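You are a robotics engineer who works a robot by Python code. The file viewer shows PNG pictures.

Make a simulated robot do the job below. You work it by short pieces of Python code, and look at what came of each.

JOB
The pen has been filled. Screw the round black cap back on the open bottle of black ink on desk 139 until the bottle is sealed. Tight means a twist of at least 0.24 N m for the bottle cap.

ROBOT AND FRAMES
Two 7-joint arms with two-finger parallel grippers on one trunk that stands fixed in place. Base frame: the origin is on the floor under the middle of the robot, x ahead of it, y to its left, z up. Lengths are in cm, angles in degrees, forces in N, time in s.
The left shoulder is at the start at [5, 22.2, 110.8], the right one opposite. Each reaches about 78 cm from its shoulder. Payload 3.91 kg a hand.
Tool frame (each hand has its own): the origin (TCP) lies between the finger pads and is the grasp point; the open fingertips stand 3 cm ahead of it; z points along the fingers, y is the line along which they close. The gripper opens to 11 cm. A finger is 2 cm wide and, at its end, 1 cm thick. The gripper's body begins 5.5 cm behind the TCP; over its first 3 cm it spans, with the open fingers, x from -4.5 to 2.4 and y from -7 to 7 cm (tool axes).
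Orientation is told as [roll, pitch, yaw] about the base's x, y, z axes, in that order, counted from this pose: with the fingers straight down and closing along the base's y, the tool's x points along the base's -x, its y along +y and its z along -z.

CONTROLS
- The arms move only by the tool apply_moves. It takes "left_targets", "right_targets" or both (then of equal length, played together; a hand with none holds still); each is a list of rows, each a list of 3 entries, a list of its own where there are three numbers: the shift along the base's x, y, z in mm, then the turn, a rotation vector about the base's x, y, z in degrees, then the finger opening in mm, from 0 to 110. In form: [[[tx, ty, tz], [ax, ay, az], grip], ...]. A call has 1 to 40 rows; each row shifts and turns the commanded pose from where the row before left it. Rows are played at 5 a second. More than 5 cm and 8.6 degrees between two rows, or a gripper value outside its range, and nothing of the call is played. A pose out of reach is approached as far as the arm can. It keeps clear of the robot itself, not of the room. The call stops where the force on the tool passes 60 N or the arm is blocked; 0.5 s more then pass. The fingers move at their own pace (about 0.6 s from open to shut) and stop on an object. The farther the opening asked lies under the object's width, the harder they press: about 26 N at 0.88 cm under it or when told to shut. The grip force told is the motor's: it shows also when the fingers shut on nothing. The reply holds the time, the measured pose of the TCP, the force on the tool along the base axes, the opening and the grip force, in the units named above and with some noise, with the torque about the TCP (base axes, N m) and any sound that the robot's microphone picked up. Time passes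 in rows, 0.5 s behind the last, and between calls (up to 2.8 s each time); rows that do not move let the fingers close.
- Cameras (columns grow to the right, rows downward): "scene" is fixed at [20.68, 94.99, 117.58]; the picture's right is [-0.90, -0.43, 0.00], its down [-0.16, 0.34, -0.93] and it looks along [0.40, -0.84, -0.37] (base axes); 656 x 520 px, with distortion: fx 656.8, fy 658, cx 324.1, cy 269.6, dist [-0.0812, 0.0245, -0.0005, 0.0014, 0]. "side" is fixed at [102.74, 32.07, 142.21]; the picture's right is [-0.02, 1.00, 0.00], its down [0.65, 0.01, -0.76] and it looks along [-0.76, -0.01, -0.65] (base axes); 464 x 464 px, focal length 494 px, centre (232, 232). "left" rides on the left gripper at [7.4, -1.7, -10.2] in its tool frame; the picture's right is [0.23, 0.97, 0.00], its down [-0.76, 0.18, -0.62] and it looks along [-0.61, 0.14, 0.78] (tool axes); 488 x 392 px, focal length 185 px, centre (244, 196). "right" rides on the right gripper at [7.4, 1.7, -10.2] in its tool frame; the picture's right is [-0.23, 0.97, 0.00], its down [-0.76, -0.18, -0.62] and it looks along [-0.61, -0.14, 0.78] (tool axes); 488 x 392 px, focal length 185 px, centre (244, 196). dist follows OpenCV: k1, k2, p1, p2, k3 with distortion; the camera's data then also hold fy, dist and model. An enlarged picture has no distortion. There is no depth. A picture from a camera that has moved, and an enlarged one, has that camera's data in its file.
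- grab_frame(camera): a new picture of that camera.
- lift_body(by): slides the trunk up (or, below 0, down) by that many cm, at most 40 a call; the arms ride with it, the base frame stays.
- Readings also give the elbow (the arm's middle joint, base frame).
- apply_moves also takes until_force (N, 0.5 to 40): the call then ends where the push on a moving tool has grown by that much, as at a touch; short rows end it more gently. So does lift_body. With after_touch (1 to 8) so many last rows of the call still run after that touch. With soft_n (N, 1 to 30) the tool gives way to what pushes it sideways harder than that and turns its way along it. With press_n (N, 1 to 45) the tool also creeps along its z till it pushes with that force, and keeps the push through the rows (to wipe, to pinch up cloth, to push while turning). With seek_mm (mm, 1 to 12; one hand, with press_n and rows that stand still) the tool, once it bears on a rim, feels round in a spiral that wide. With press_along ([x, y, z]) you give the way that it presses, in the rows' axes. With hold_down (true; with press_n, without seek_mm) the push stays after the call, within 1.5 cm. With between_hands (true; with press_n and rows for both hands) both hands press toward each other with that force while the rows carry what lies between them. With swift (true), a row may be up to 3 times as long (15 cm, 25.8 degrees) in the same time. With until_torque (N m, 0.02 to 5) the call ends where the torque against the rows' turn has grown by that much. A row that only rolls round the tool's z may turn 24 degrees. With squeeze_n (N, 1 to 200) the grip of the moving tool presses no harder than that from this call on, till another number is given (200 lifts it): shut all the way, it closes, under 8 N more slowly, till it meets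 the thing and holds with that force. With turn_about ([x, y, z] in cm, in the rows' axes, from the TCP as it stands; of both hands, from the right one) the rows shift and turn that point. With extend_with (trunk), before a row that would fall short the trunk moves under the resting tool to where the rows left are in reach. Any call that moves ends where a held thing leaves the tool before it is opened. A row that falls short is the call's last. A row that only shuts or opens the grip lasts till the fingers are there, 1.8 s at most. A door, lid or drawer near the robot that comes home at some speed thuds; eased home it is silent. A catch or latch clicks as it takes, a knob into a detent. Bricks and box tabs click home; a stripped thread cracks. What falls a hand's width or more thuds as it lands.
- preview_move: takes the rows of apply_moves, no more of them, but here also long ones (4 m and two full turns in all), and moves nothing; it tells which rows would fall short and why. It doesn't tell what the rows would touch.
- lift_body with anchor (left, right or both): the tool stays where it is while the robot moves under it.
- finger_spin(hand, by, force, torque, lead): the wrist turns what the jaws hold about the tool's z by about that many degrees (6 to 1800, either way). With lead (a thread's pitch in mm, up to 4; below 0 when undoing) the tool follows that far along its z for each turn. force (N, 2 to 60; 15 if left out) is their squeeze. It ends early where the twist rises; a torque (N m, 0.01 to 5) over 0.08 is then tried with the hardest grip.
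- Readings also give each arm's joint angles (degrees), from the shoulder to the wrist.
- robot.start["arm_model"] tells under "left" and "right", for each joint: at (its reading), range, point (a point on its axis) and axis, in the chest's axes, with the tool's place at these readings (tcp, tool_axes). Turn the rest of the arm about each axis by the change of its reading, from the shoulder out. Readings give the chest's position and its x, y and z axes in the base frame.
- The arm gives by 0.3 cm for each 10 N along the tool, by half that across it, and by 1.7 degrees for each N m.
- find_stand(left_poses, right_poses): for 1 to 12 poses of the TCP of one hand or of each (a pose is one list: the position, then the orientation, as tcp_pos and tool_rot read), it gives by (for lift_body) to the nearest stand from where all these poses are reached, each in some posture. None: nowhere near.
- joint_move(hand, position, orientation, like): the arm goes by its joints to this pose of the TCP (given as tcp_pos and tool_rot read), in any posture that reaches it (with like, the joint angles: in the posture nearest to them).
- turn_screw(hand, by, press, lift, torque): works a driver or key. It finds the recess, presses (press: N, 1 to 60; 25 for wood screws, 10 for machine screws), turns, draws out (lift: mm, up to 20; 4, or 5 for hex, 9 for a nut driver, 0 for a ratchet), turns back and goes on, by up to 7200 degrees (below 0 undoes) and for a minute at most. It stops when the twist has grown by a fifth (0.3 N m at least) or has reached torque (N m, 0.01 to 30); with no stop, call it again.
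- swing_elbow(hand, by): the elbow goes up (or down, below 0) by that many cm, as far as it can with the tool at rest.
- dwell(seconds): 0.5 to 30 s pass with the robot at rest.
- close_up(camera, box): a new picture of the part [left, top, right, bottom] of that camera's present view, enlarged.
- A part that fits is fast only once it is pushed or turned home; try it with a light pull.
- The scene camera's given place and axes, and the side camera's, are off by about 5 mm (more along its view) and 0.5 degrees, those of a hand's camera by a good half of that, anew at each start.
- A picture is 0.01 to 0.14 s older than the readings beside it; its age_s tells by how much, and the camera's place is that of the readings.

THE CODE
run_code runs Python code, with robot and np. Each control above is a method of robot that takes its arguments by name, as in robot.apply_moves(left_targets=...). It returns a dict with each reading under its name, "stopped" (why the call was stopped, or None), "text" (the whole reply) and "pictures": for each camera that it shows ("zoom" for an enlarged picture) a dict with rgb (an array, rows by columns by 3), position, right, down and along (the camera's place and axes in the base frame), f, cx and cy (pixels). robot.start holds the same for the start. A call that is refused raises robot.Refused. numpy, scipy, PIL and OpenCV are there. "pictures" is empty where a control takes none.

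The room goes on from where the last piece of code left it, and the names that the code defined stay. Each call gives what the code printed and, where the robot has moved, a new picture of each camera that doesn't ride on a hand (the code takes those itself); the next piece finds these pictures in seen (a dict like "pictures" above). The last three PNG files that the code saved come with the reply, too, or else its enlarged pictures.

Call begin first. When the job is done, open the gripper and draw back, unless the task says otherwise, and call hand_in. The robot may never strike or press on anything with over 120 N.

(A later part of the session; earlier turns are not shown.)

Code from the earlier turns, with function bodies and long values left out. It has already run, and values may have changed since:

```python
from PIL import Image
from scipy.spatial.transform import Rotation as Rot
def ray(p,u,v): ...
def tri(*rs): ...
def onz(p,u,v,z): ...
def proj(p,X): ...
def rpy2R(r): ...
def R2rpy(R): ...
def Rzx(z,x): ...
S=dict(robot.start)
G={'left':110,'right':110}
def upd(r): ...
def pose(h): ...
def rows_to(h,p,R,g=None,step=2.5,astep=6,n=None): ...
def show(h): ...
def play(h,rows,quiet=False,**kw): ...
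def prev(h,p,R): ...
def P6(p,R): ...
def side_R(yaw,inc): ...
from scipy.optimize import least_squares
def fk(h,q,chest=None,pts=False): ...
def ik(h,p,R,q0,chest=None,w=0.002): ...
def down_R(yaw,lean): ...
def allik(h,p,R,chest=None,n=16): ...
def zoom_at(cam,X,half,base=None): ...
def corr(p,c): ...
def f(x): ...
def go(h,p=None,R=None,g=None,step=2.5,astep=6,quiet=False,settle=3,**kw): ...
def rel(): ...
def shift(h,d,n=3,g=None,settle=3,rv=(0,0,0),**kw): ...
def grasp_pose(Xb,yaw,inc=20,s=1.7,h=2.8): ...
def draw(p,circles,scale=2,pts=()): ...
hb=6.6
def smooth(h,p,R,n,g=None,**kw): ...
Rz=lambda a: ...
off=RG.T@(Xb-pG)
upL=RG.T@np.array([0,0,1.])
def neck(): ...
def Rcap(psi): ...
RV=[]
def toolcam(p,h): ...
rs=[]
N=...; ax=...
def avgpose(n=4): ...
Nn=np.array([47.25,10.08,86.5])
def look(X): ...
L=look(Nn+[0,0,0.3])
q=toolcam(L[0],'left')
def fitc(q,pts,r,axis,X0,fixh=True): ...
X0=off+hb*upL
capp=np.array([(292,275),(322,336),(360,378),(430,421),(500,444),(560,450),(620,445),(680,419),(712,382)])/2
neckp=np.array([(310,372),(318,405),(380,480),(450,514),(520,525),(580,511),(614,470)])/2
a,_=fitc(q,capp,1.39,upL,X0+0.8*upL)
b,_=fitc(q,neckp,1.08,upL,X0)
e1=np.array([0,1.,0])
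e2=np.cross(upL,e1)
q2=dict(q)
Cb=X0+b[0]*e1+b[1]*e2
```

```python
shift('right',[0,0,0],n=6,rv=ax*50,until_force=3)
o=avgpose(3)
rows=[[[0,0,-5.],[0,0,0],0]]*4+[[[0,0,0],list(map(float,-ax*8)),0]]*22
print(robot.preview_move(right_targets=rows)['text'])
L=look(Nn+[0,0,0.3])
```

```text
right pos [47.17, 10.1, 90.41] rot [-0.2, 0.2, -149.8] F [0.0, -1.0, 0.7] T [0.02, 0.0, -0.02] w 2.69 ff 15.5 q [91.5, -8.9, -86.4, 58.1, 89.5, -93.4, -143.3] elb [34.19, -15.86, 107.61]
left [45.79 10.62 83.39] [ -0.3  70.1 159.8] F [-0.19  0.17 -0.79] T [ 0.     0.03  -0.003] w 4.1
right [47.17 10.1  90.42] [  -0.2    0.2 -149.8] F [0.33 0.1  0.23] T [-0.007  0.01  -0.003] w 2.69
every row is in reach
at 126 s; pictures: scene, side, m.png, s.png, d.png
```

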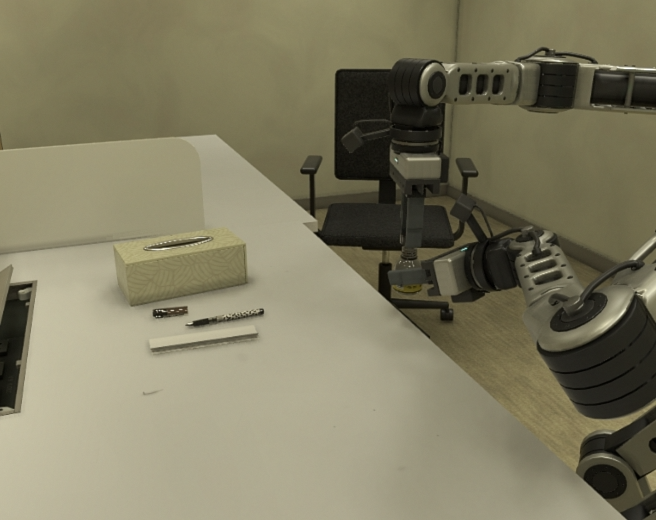

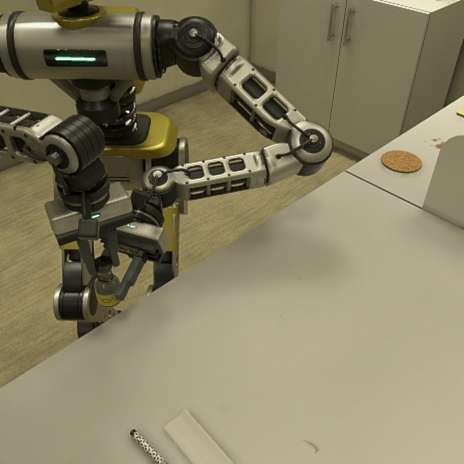

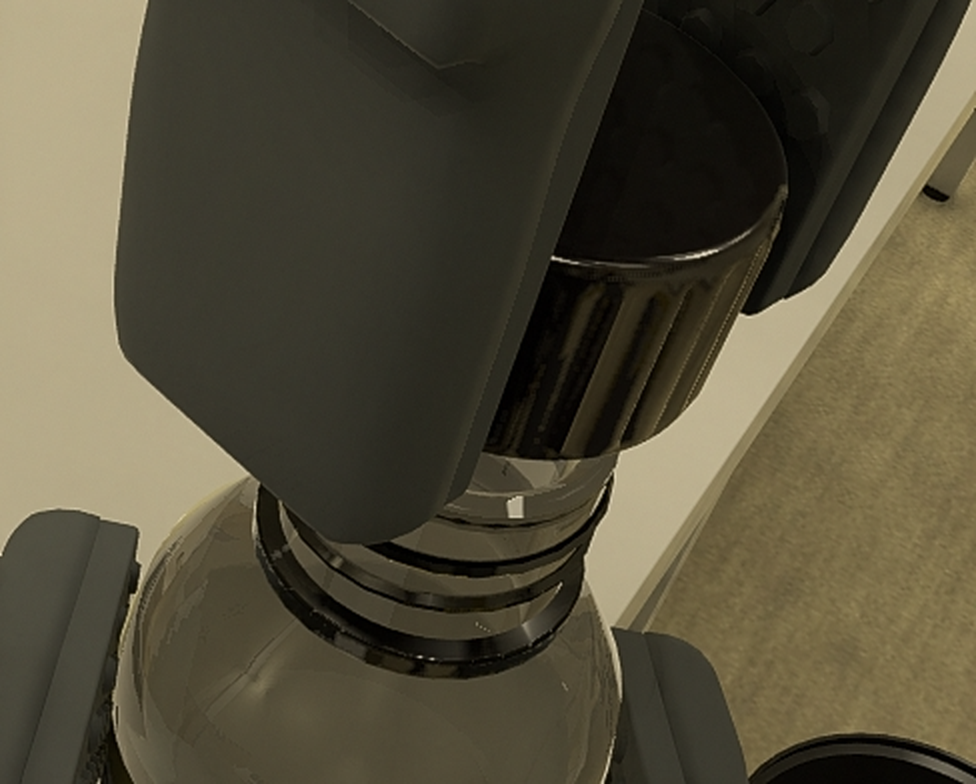

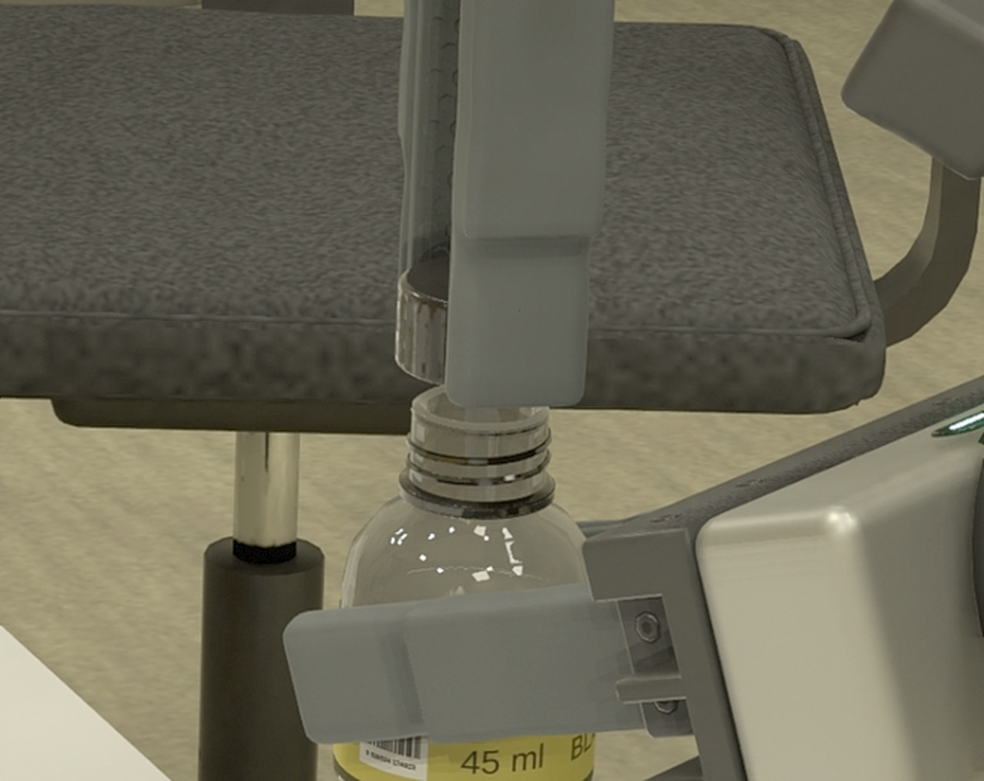

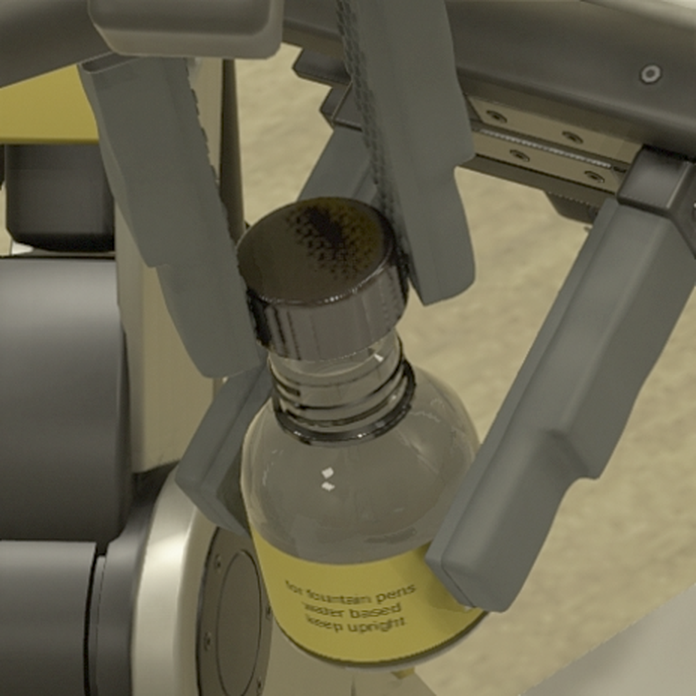

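```python
play('right',[[[0.5,-0.4,0],[0,0,0],0]]+[[[0,0,0],[0,0,0],0]]*3,squeeze_n=200)
r=play('right',[[list(map(float,-ax*0.6)),[0,0,0],0]]*36,until_force=3)
o=avgpose(2)
L=look(Nn+[0,0,0.0])
```

```text
right pos [47.28, 9.91, 90.28] rot [-0.2, 0.2, -149.8] F [0.6, -0.8, 0.7] T [0.02, -0.02, 0.01] w 2.67 ff 25.2 q [91.5, -8.7, -86.4, 58.1, 89.5, -93.4, -143.3] elb [34.19, -15.86, 107.61]
STOPPED stopped in row 28 (right hand): the force on the tool changed by as much as was asked; the commanded pose now lies on the row's line, as far along as the tool got
right pos [47.36, 10.02, 88.87] rot [-0.2, -0.1, -149.8] F [0.4, 0.0, 0.7] T [-0.02, 0.05, 0.02] w 2.67 ff 26.0 q [89.8, -9.1, -87.0, 57.3, 88.5, -92.5, -143.7] elb [34.11, -15.52, 106.64]
left [45.66 10.66 83.24] [ -0.2  70.1 159.8] F [-0.42 -0.12 -1.11] T [ 0.055 -0.15   0.025] w 4.1
right [47.33 10.02 88.85] [  -0.3    0.  -149.7] F [0.6  0.02 0.21] T [-0.035  0.13  -0.005] w 2.67
at 134 s; pictures: scene, side, m.png, s.png, d.png
```

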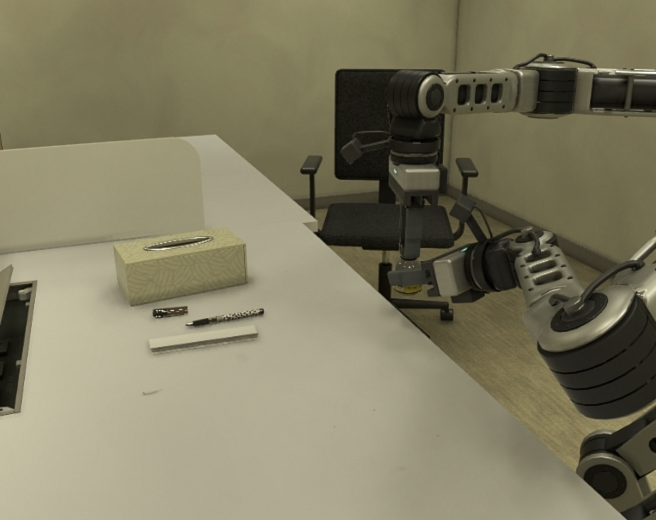

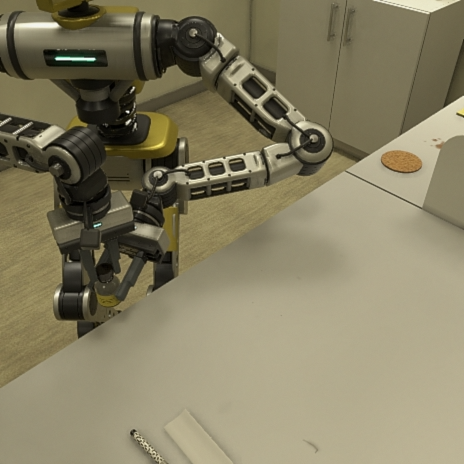

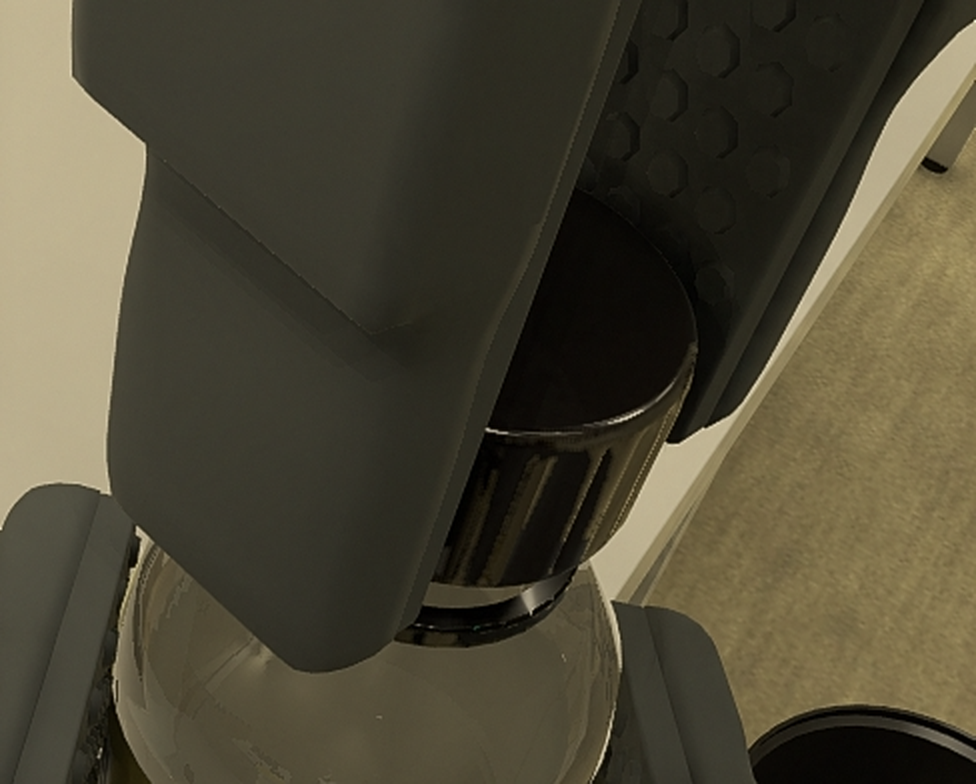

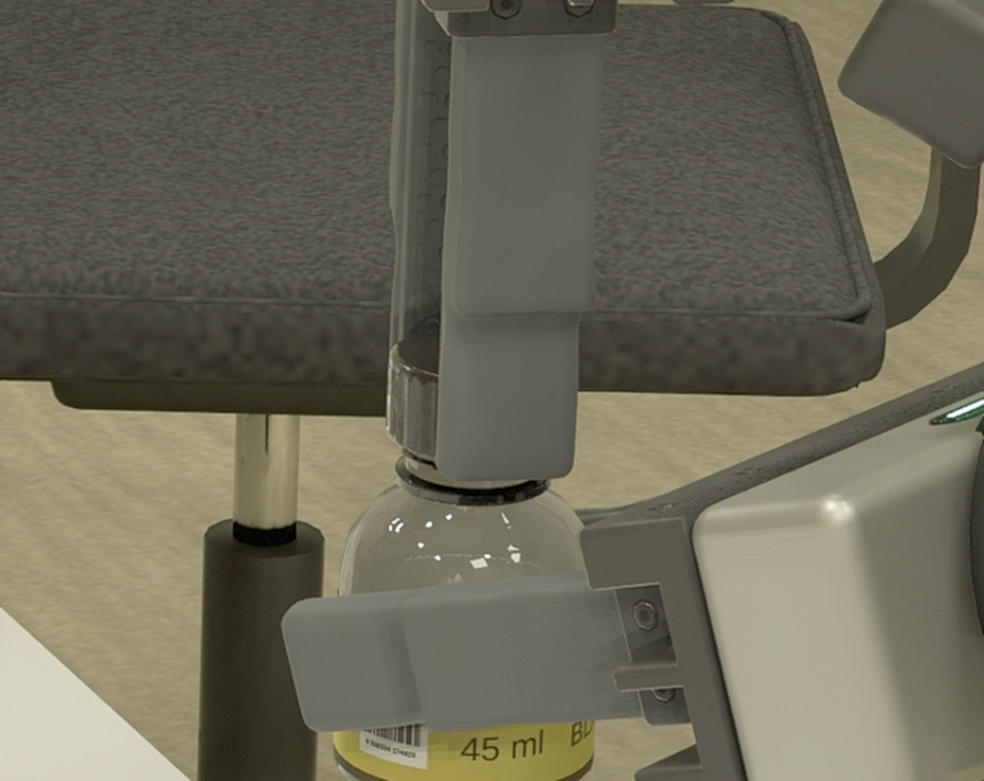

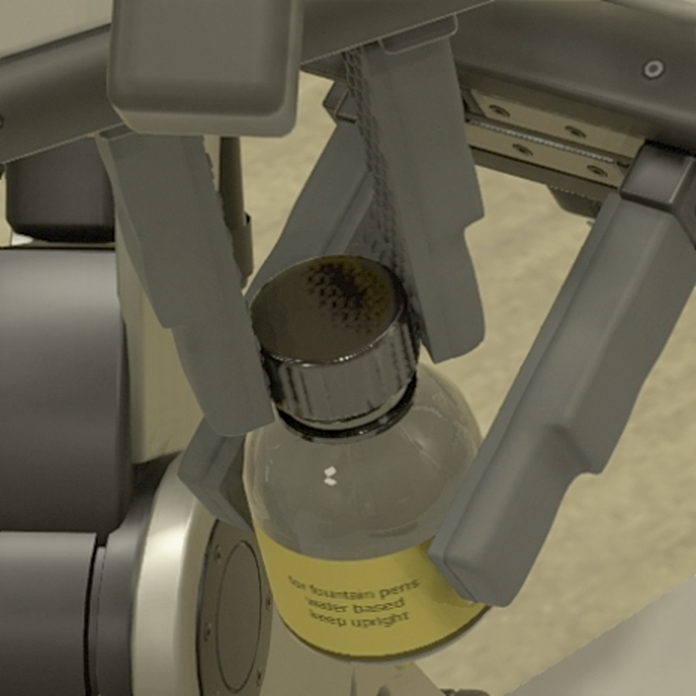

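```python
robot.close_up(camera='scene',box=[390,160,500,247])
robot.close_up(camera='side',box=[70,160,190,280])
Image.fromarray(robot.grab_frame(camera='left')['pictures']['left']['rgb']).resize((976,784),Image.LANCZOS).save('m.png')
Image.fromarray(robot.close_up(camera='scene',box=[390,160,500,247])['pictures']['zoom']['rgb']).save('s.png')
Image.fromarray(robot.close_up(camera='side',box=[70,160,190,280])['pictures']['zoom']['rgb']).save('d.png')
print(S['chest position'])
```

```text
[-0.07, -0.07, 106.72]
at 134 s; pictures: m.png, s.png, d.png
```

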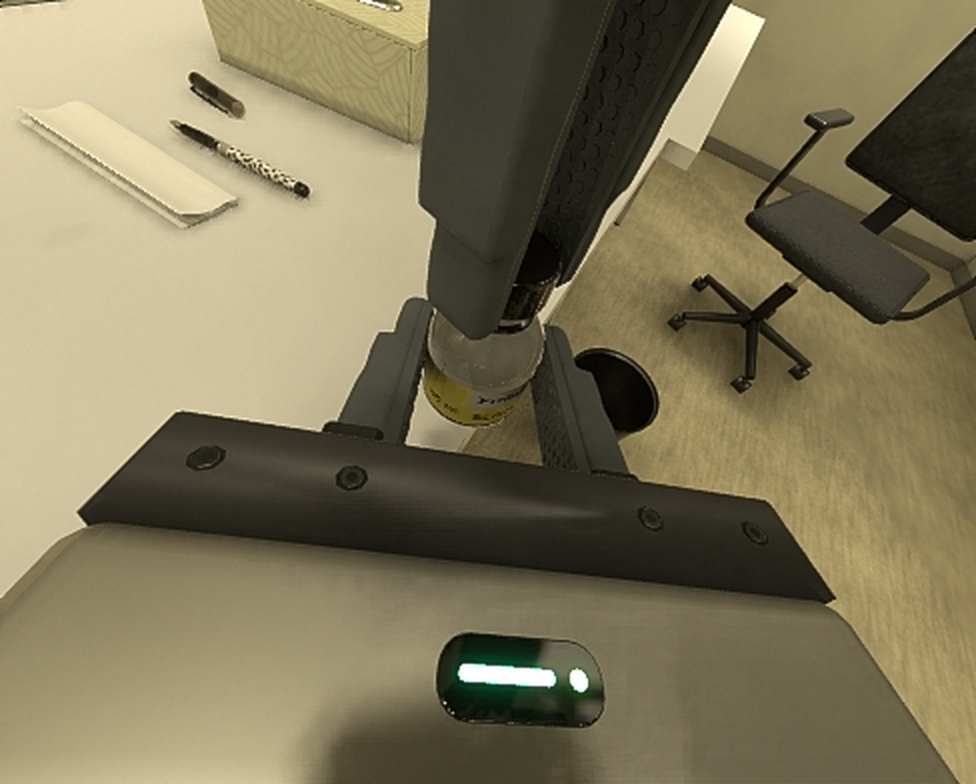

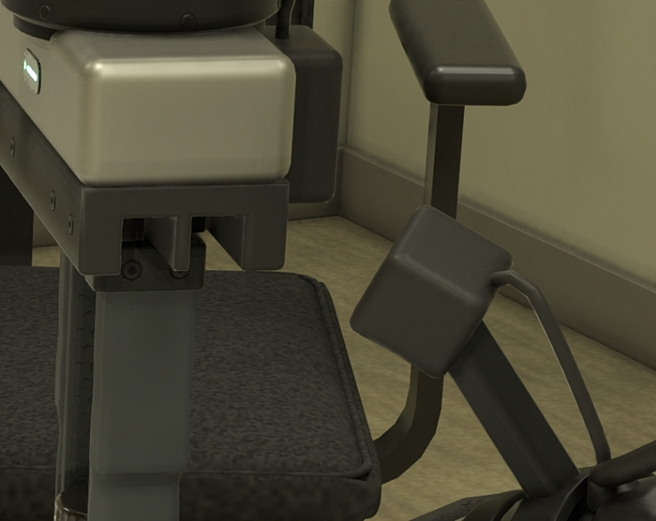

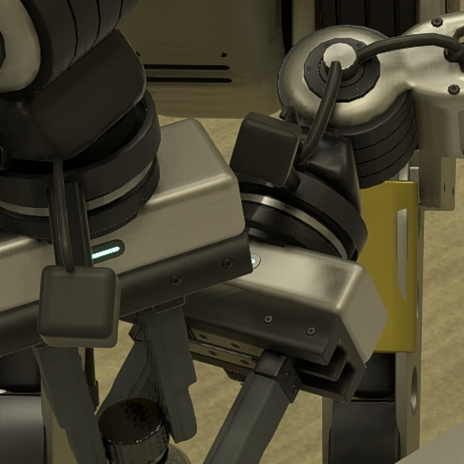

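```python
def turn(deg,step,pitch=3.0,**kw):
    n=int(round(abs(deg)/step));a=deg/n
    rows=[[list(map(float,-ax*pitch*a/360)),list(map(float,-ax*a)),G['right']]]*n
    r=play('right',rows,quiet=True,**kw)
    print([l for l in r['text'].split('\n') if not l.startswith(('left','right','chest','trunk','t:'))])
    print('Tz at end',r['right_torque'][2],r['left_torque'][2])
    o=avgpose(2);print('rel z',round(o['right'][0][2]-o['left'][0][2],3));return o
o=turn(48,6,pitch=0,press_n=3,until_torque=0.15)
o=turn(54,6,pitch=3,until_torque=0.15)
L=look(Nn+[0,0,0.0])
```

```text
[]
Tz at end 0.04 -0.02
left [45.67 10.64 83.24] [ -0.4  70.  159.6] F [-0.31 -0.11 -3.5 ] T [ 0.12  -0.125 -0.035] w 4.1
right [47.11 10.19 88.88] [ -0.3   0.2 162. ] F [0.26 0.18 2.56] T [-0.1    0.14   0.035] w 2.67
rel z 5.64
[]
Tz at end 0.0 -0.07
left [45.75 10.66 83.41] [ -0.5  69.9 159.4] F [-1.42 -2.06 -3.42] T [ 0.17  -0.065 -0.055] w 4.1
right [47.14 10.19 88.84] [1.000e-01 0.000e+00 1.082e+02] F [1.34 2.2  2.51] T [-0.015  0.09   0.   ] w 2.67
rel z 5.43
at 140 s; pictures: scene, side, m.png, s.png, d.png
```

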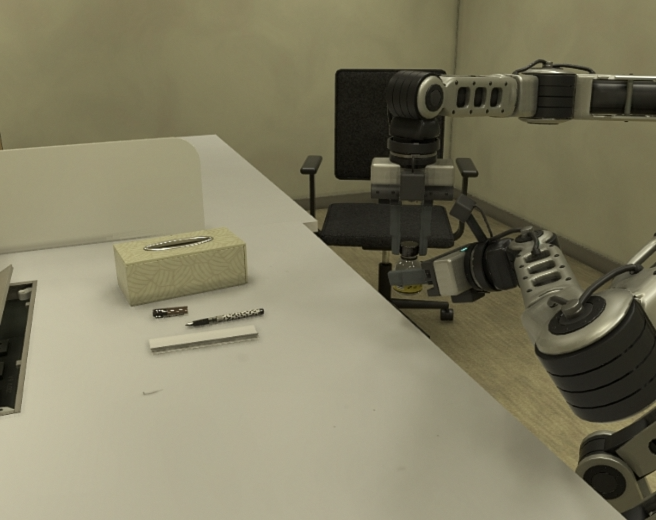

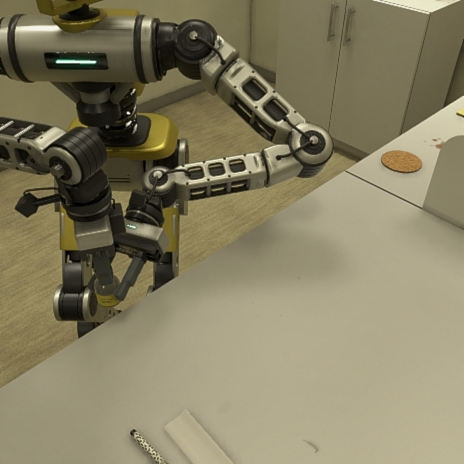

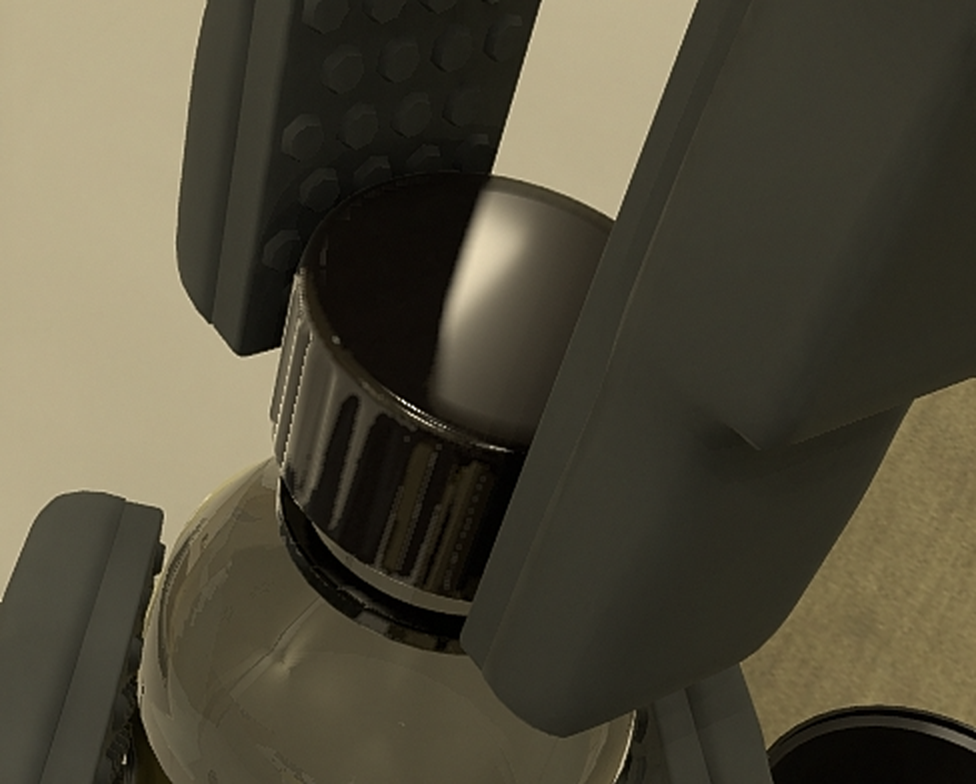

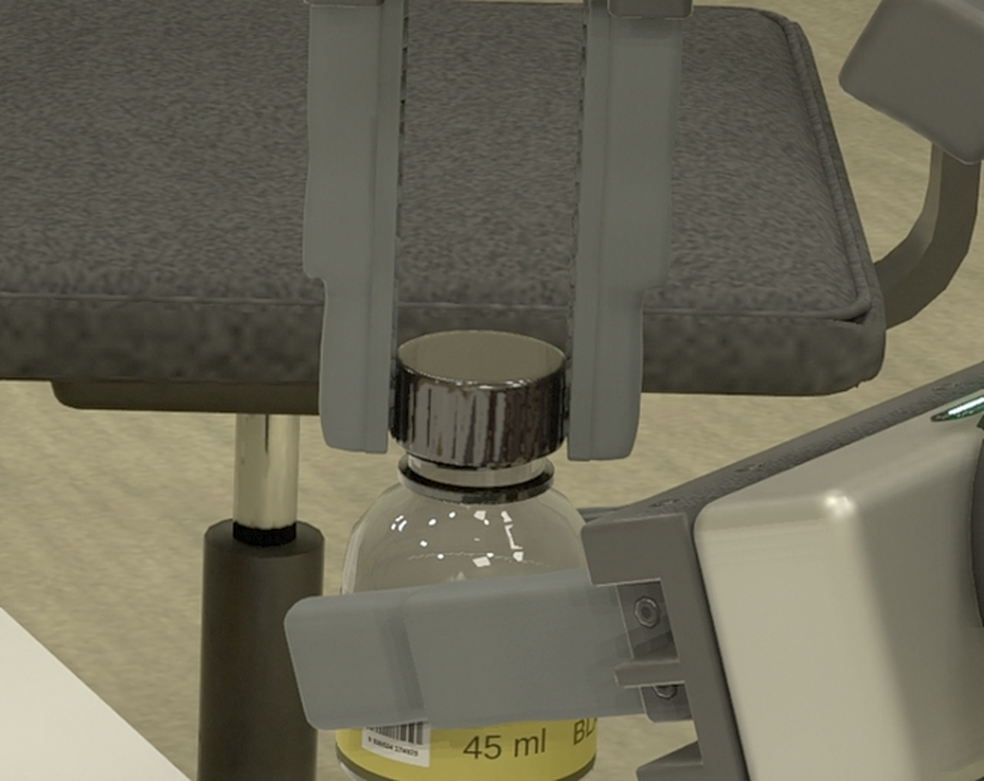

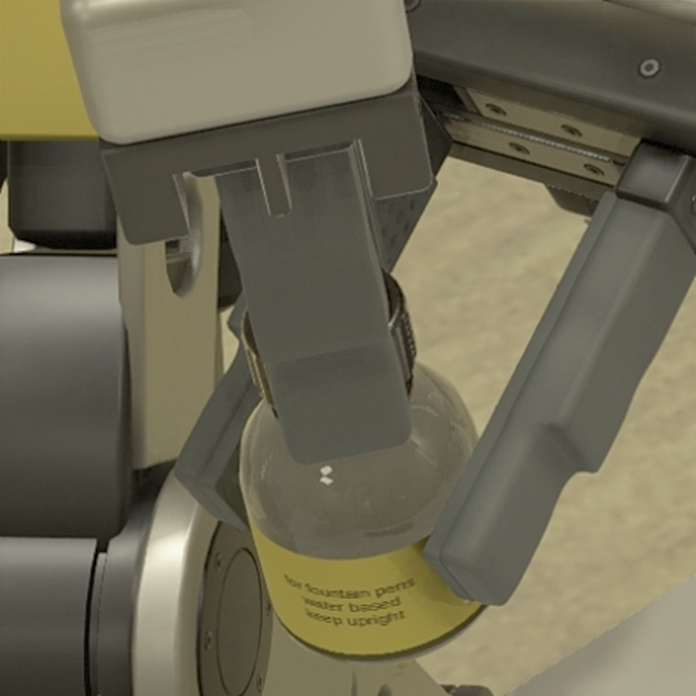

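```python
o=turn(54,6,pitch=3,until_torque=0.15)
def rewind(to=208):
    play('right',[[[0,0,0],[0,0,0],42]]*4,quiet=True)
    psi=S['right_tool_rot'][2]%360;d=to-psi;n=int(np.ceil(d/10))
    r=play('right',[[[0,0,0],list(map(float,ax*d/n)),42]]*n+[[[0,0,0],[0,0,0],42]]*2,until_force=4)
    return r
play('right',[[[0,0,0],[0,0,0],42]]*4,quiet=True)
o=avgpose(2)
L=look(Nn+[0,0,0.0])
```

```text
[]
Tz at end 0.05 -0.05
left [45.73 10.7  83.44] [ -0.3  70.  159.6] F [-2.31 -0.89 -3.03] T [ 0.09  -0.115 -0.06 ] w 4.1
right [47.33 10.04 88.85] [ 0.1  0.2 54.2] F [2.66 1.06 1.88] T [-0.02   0.04   0.015] w 2.67
rel z 5.41
left [45.81 10.75 83.34] [  0.2  69.9 160.3] F [-0.18 -0.06 -0.94] T [ 0.015  0.01  -0.02 ] w 4.1
right [47.27 10.16 88.68] [ 0.1  0.2 54.2] F [ 0.1   0.16 -0.04] T [ 0.005 -0.015  0.01 ] w 4.17
at 145 s; pictures: scene, side, m.png, s.png, d.png
```

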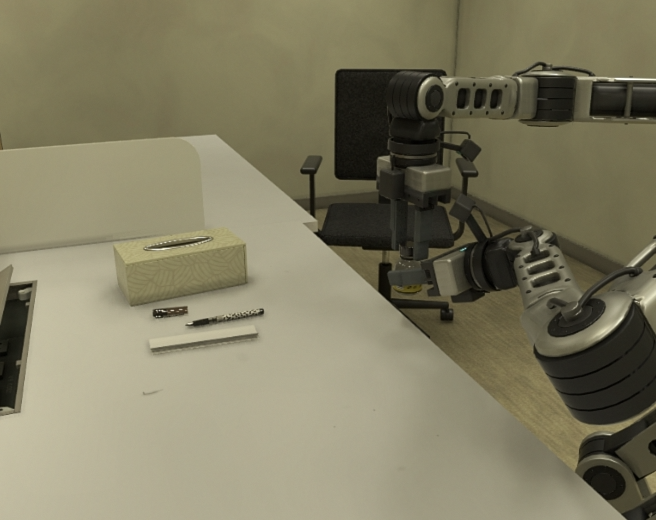

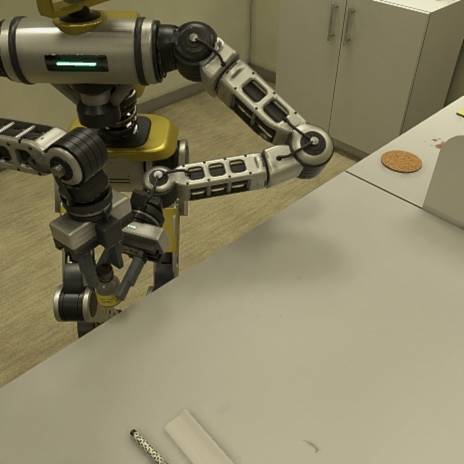

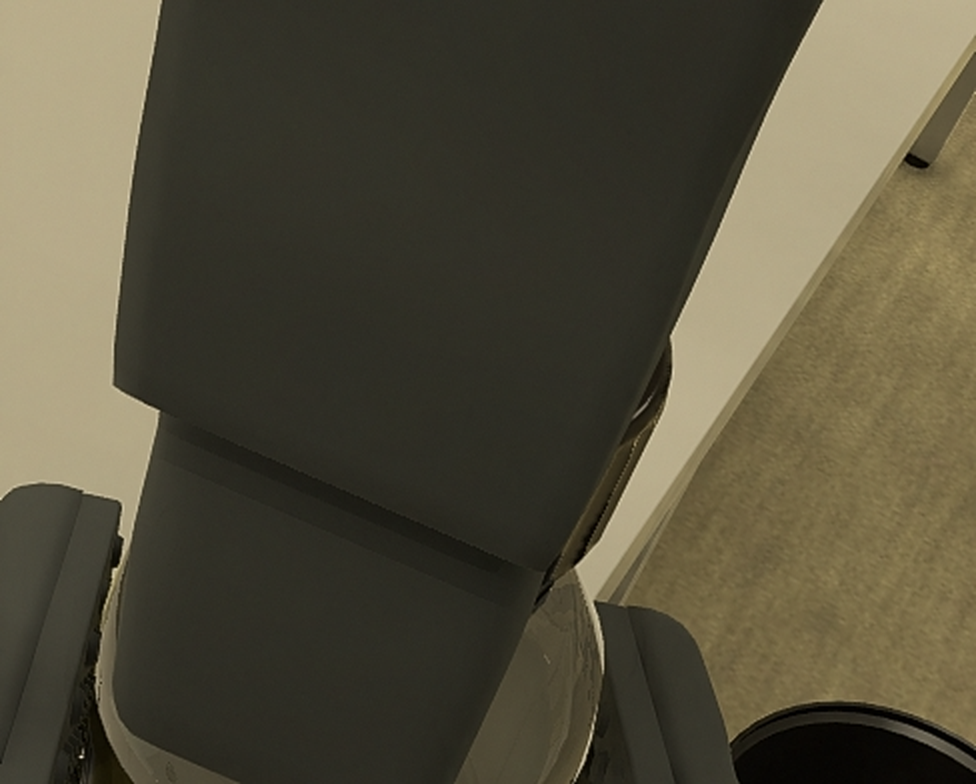

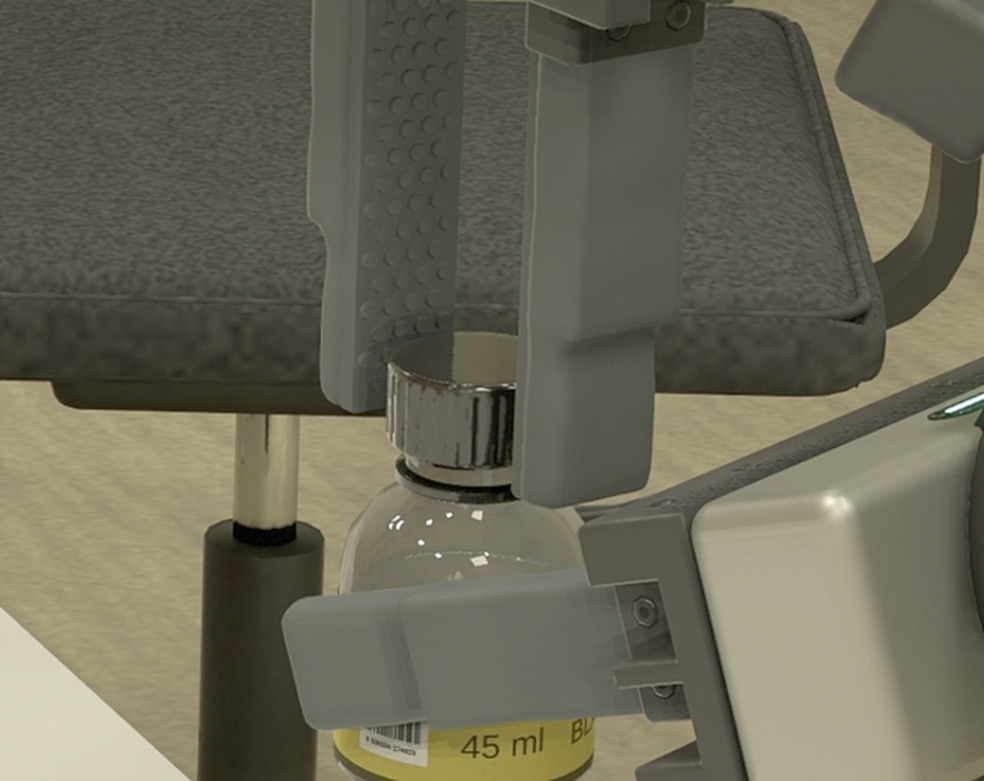

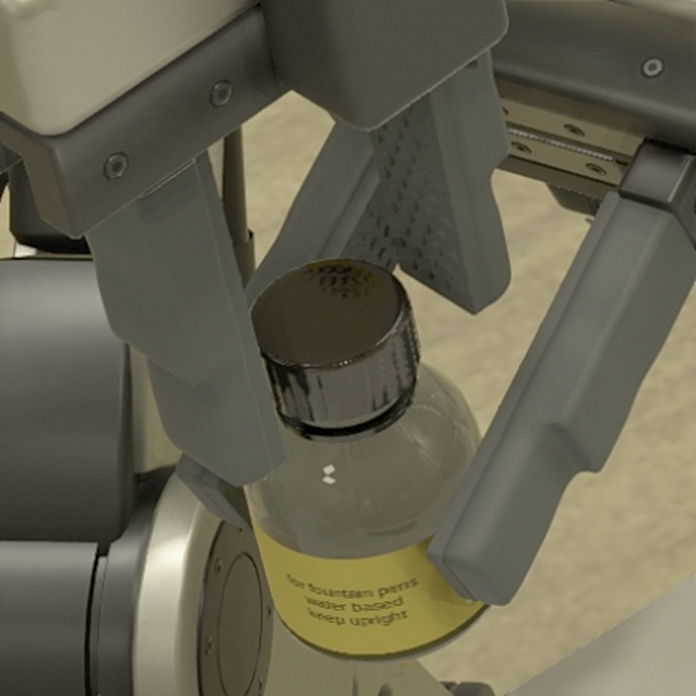

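```python
rewind(208)
play('right',[[[0,0,0],[0,0,0],32]]*2+[[[0,0,0],[0,0,0],0]]*4,quiet=True)
o=avgpose(2)
o=turn(76,4,pitch=3,until_torque=0.12)
if abs(o['right'][3][2])<0.09 and (S['right_tool_rot'][2]%360)<135:
    o=turn(76,4,pitch=3,until_torque=0.12)
L=look(Nn+[0,0,0.0])
```

```text
right pos [47.32, 10.11, 88.63] rot [0.0, 0.2, -152.1] F [0.0, 1.0, 0.1] T [0.06, -0.01, 0.0] w 4.17 ff 0.1 q [87.5, -9.0, -83.9, 58.0, 84.5, -93.9, -141.2] elb [34.17, -15.6, 105.62]
left [45.81 10.76 83.34] [  0.3  69.8 160.4] F [ 0.2   0.21 -1.12] T [ 0.005  0.04  -0.005] w 4.1
right [47.38 10.15 88.57] [   0.     0.2 -152.2] F [-0.2  -0.08  0.03] T [-0.01  -0.035 -0.02 ] w 2.68
[]
Tz at end 0.01 -0.06
left [45.8  10.76 83.4 ] [-1.00e-01  6.98e+01  1.60e+02] F [-0.03 -0.3   1.54] T [ 0.075 -0.005 -0.025] w 4.1
right [47.43 10.2  88.65] [  0.    0.2 131.9] F [-0.3   0.45  0.18] T [-0.055 -0.005  0.005] w 2.68
rel z 5.25
[]
Tz at end 0.05 -0.08
left [45.65 10.69 83.41] [ -0.3  70.  159.7] F [-2.28 -1.34  1.82] T [ 0.09  -0.115 -0.1  ] w 4.1
right [47.26 10.11 88.6 ] [-0.1  0.2 55.9] F [ 2.16  1.19 -0.15] T [-0.005 -0.005  0.075] w 2.68
rel z 5.195
at 163 s; pictures: scene, side, m.png, s.png, d.png
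```

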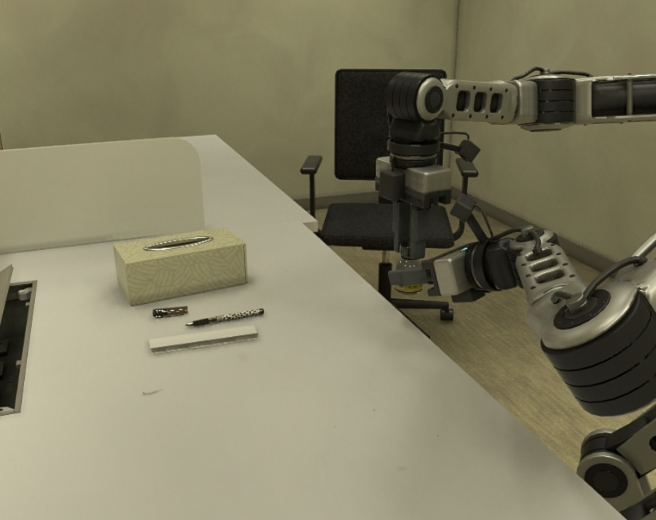

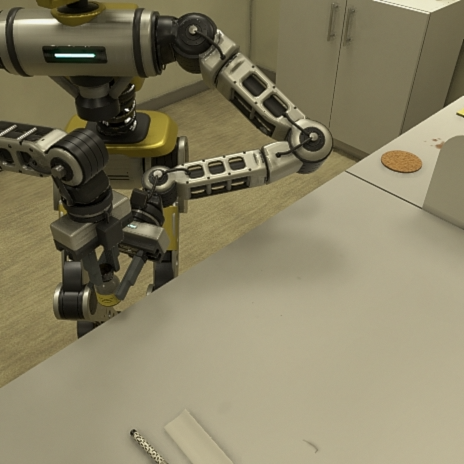

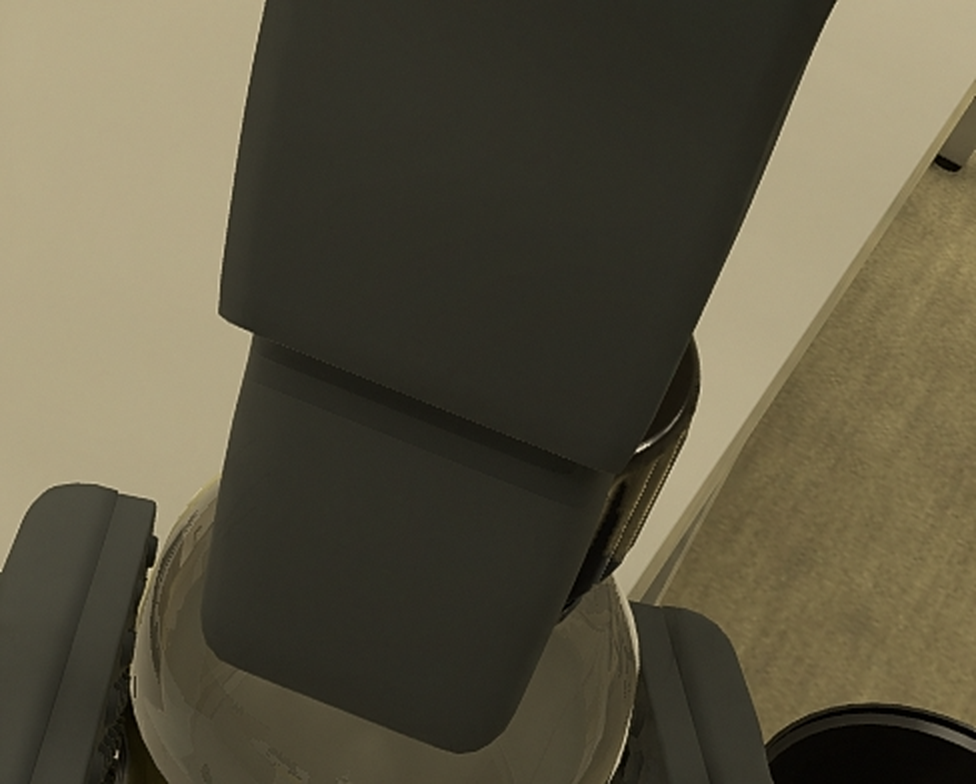

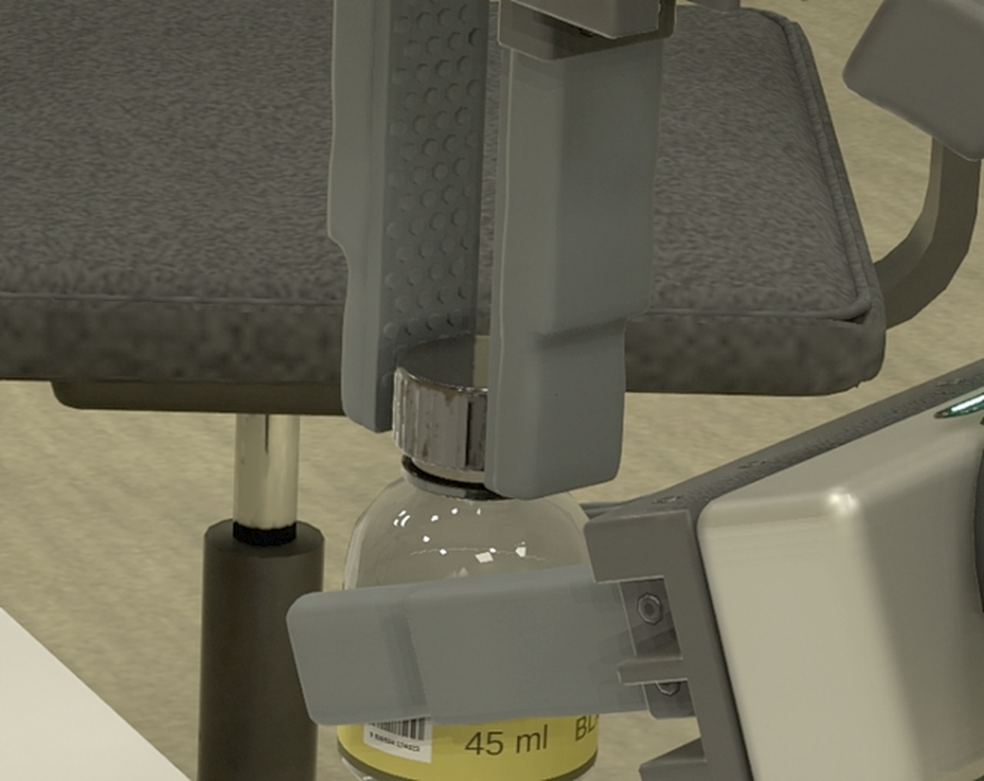

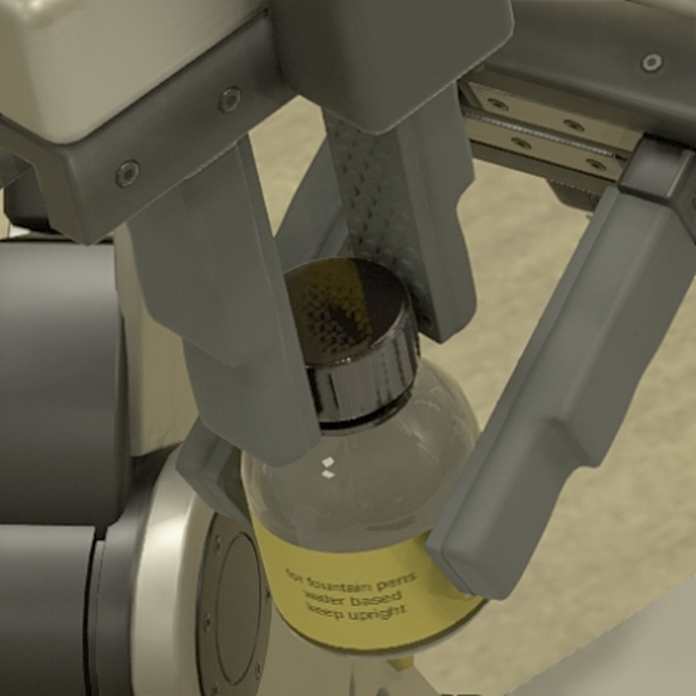

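```python
print(S['chest position'],S['left_elbow'])
play('right',[[[0,0,0],[0,0,0],42]]*4,quiet=True)
o=avgpose(3)
rewind(165)
o=avgpose(3);print(S['chest position'],S['left_elbow'])
L=look(Nn+[0,0,0.0])
```

```text
[0.07, 0.03, 107.38] [19.66, 43.91, 93.17]
left [45.78 10.66 83.36] [  0.3  70.  160.4] F [-0.02 -0.28 -1.09] T [ 0.02  0.   -0.01] w 4.1
right [47.27 10.25 88.63] [-0.1  0.2 55.9] F [-0.2  -0.28 -0.26] T [ 0.    -0.01   0.013] w 4.18
right pos [47.25, 10.22, 88.72] rot [-0.1, 0.3, 164.9] F [-0.1, 0.5, -0.3] T [0.0, -0.03, -0.01] w 4.18 ff 0.0 q [86.0, -9.6, -82.6, 57.4, 82.1, -94.7, -98.5] elb [34.06, -15.14, 105.46]
left [45.78 10.67 83.37] [  0.3  70.  160.4] F [ 0.05 -0.03 -0.95] T [-0.01   0.02   0.007] w 4.1
right [47.25 10.22 88.72] [-1.000e-01  3.000e-01  1.648e+02] F [ 0.07 -0.14  0.22] T [ 0.01   0.003 -0.01 ] w 4.18
[0.07, 0.03, 107.38] [19.6, 43.75, 93.14]
at 171 s; pictures: scene, side, m.png, s.png, d.png
```

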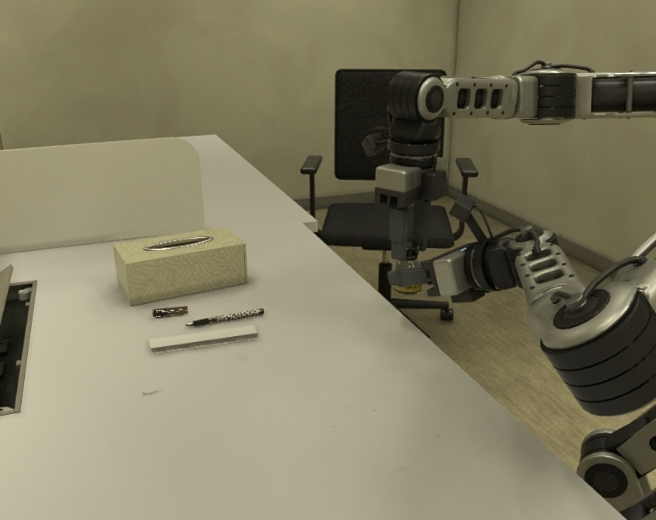

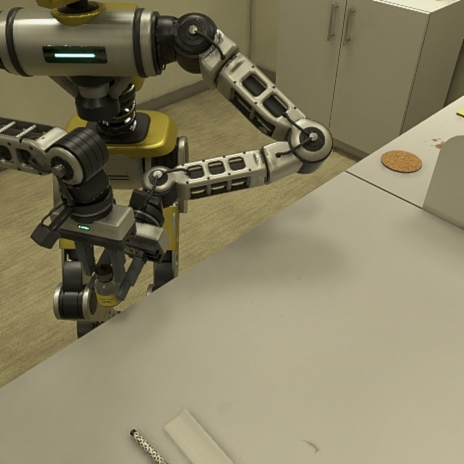

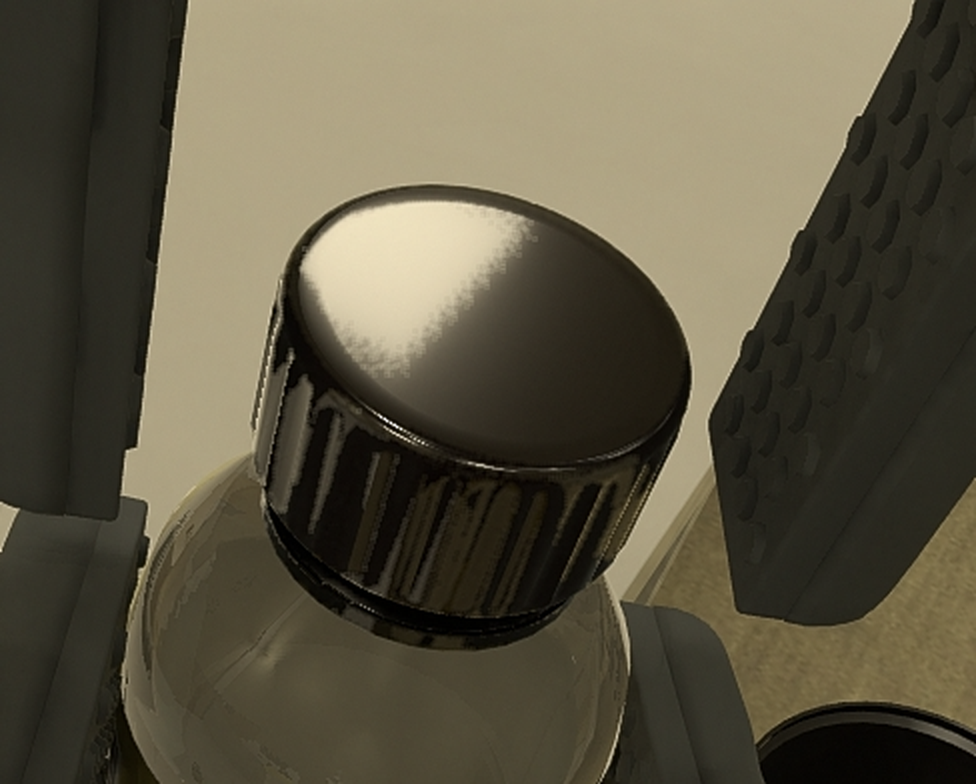

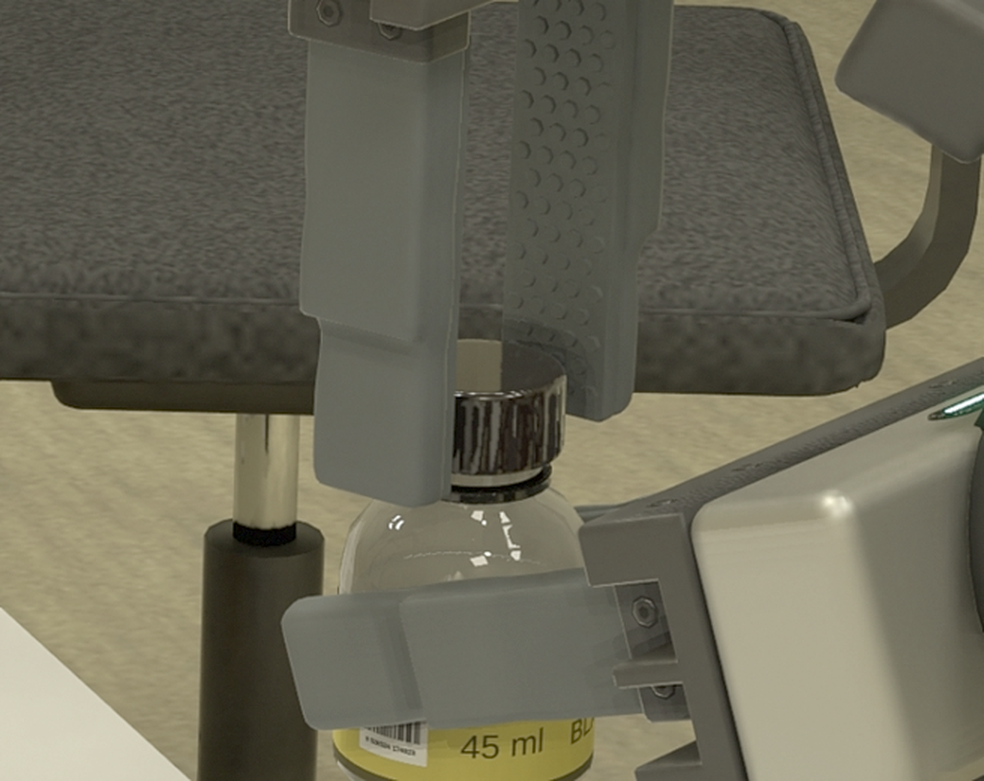

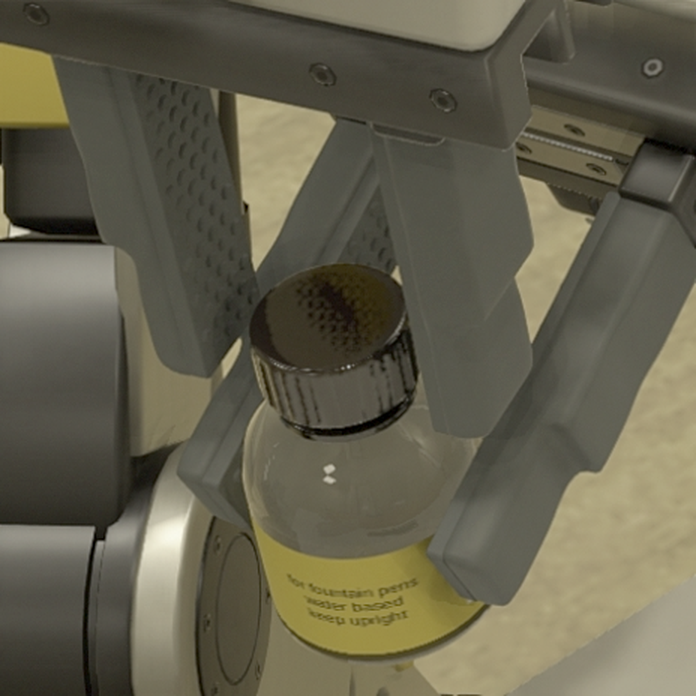

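```python
play('right',[[[0,0,0],[0,0,0],32]]*2+[[[0,0,0],[0,0,0],0]]*4,quiet=True)
o=avgpose(2)
o=turn(30,2,pitch=3,until_torque=0.15)
L=look(Nn+[0,0,0.0])
```

```text
left [45.79 10.68 83.36] [  0.4  69.9 160.5] F [ 0.42  1.01 -1.31] T [-0.045  0.03   0.005] w 4.1
right [47.37 10.12 88.57] [1.000e-01 2.000e-01 1.652e+02] F [-0.79 -1.17  0.28] T [-0.02   0.03  -0.005] w 2.64
[]
Tz at end 0.02 -0.03
left [45.77 10.66 83.36] [  0.2  69.9 160.2] F [-0.24 -0.12 -1.02] T [ 0.035  0.02  -0.03 ] w 4.1
right [47.36 10.12 88.55] [1.000e-01 3.000e-01 1.353e+02] F [0.36 0.22 0.09] T [-0.04   0.     0.015] w 2.64
rel z 5.19
at 178 s; pictures: scene, side, m.png, s.png, d.png
```

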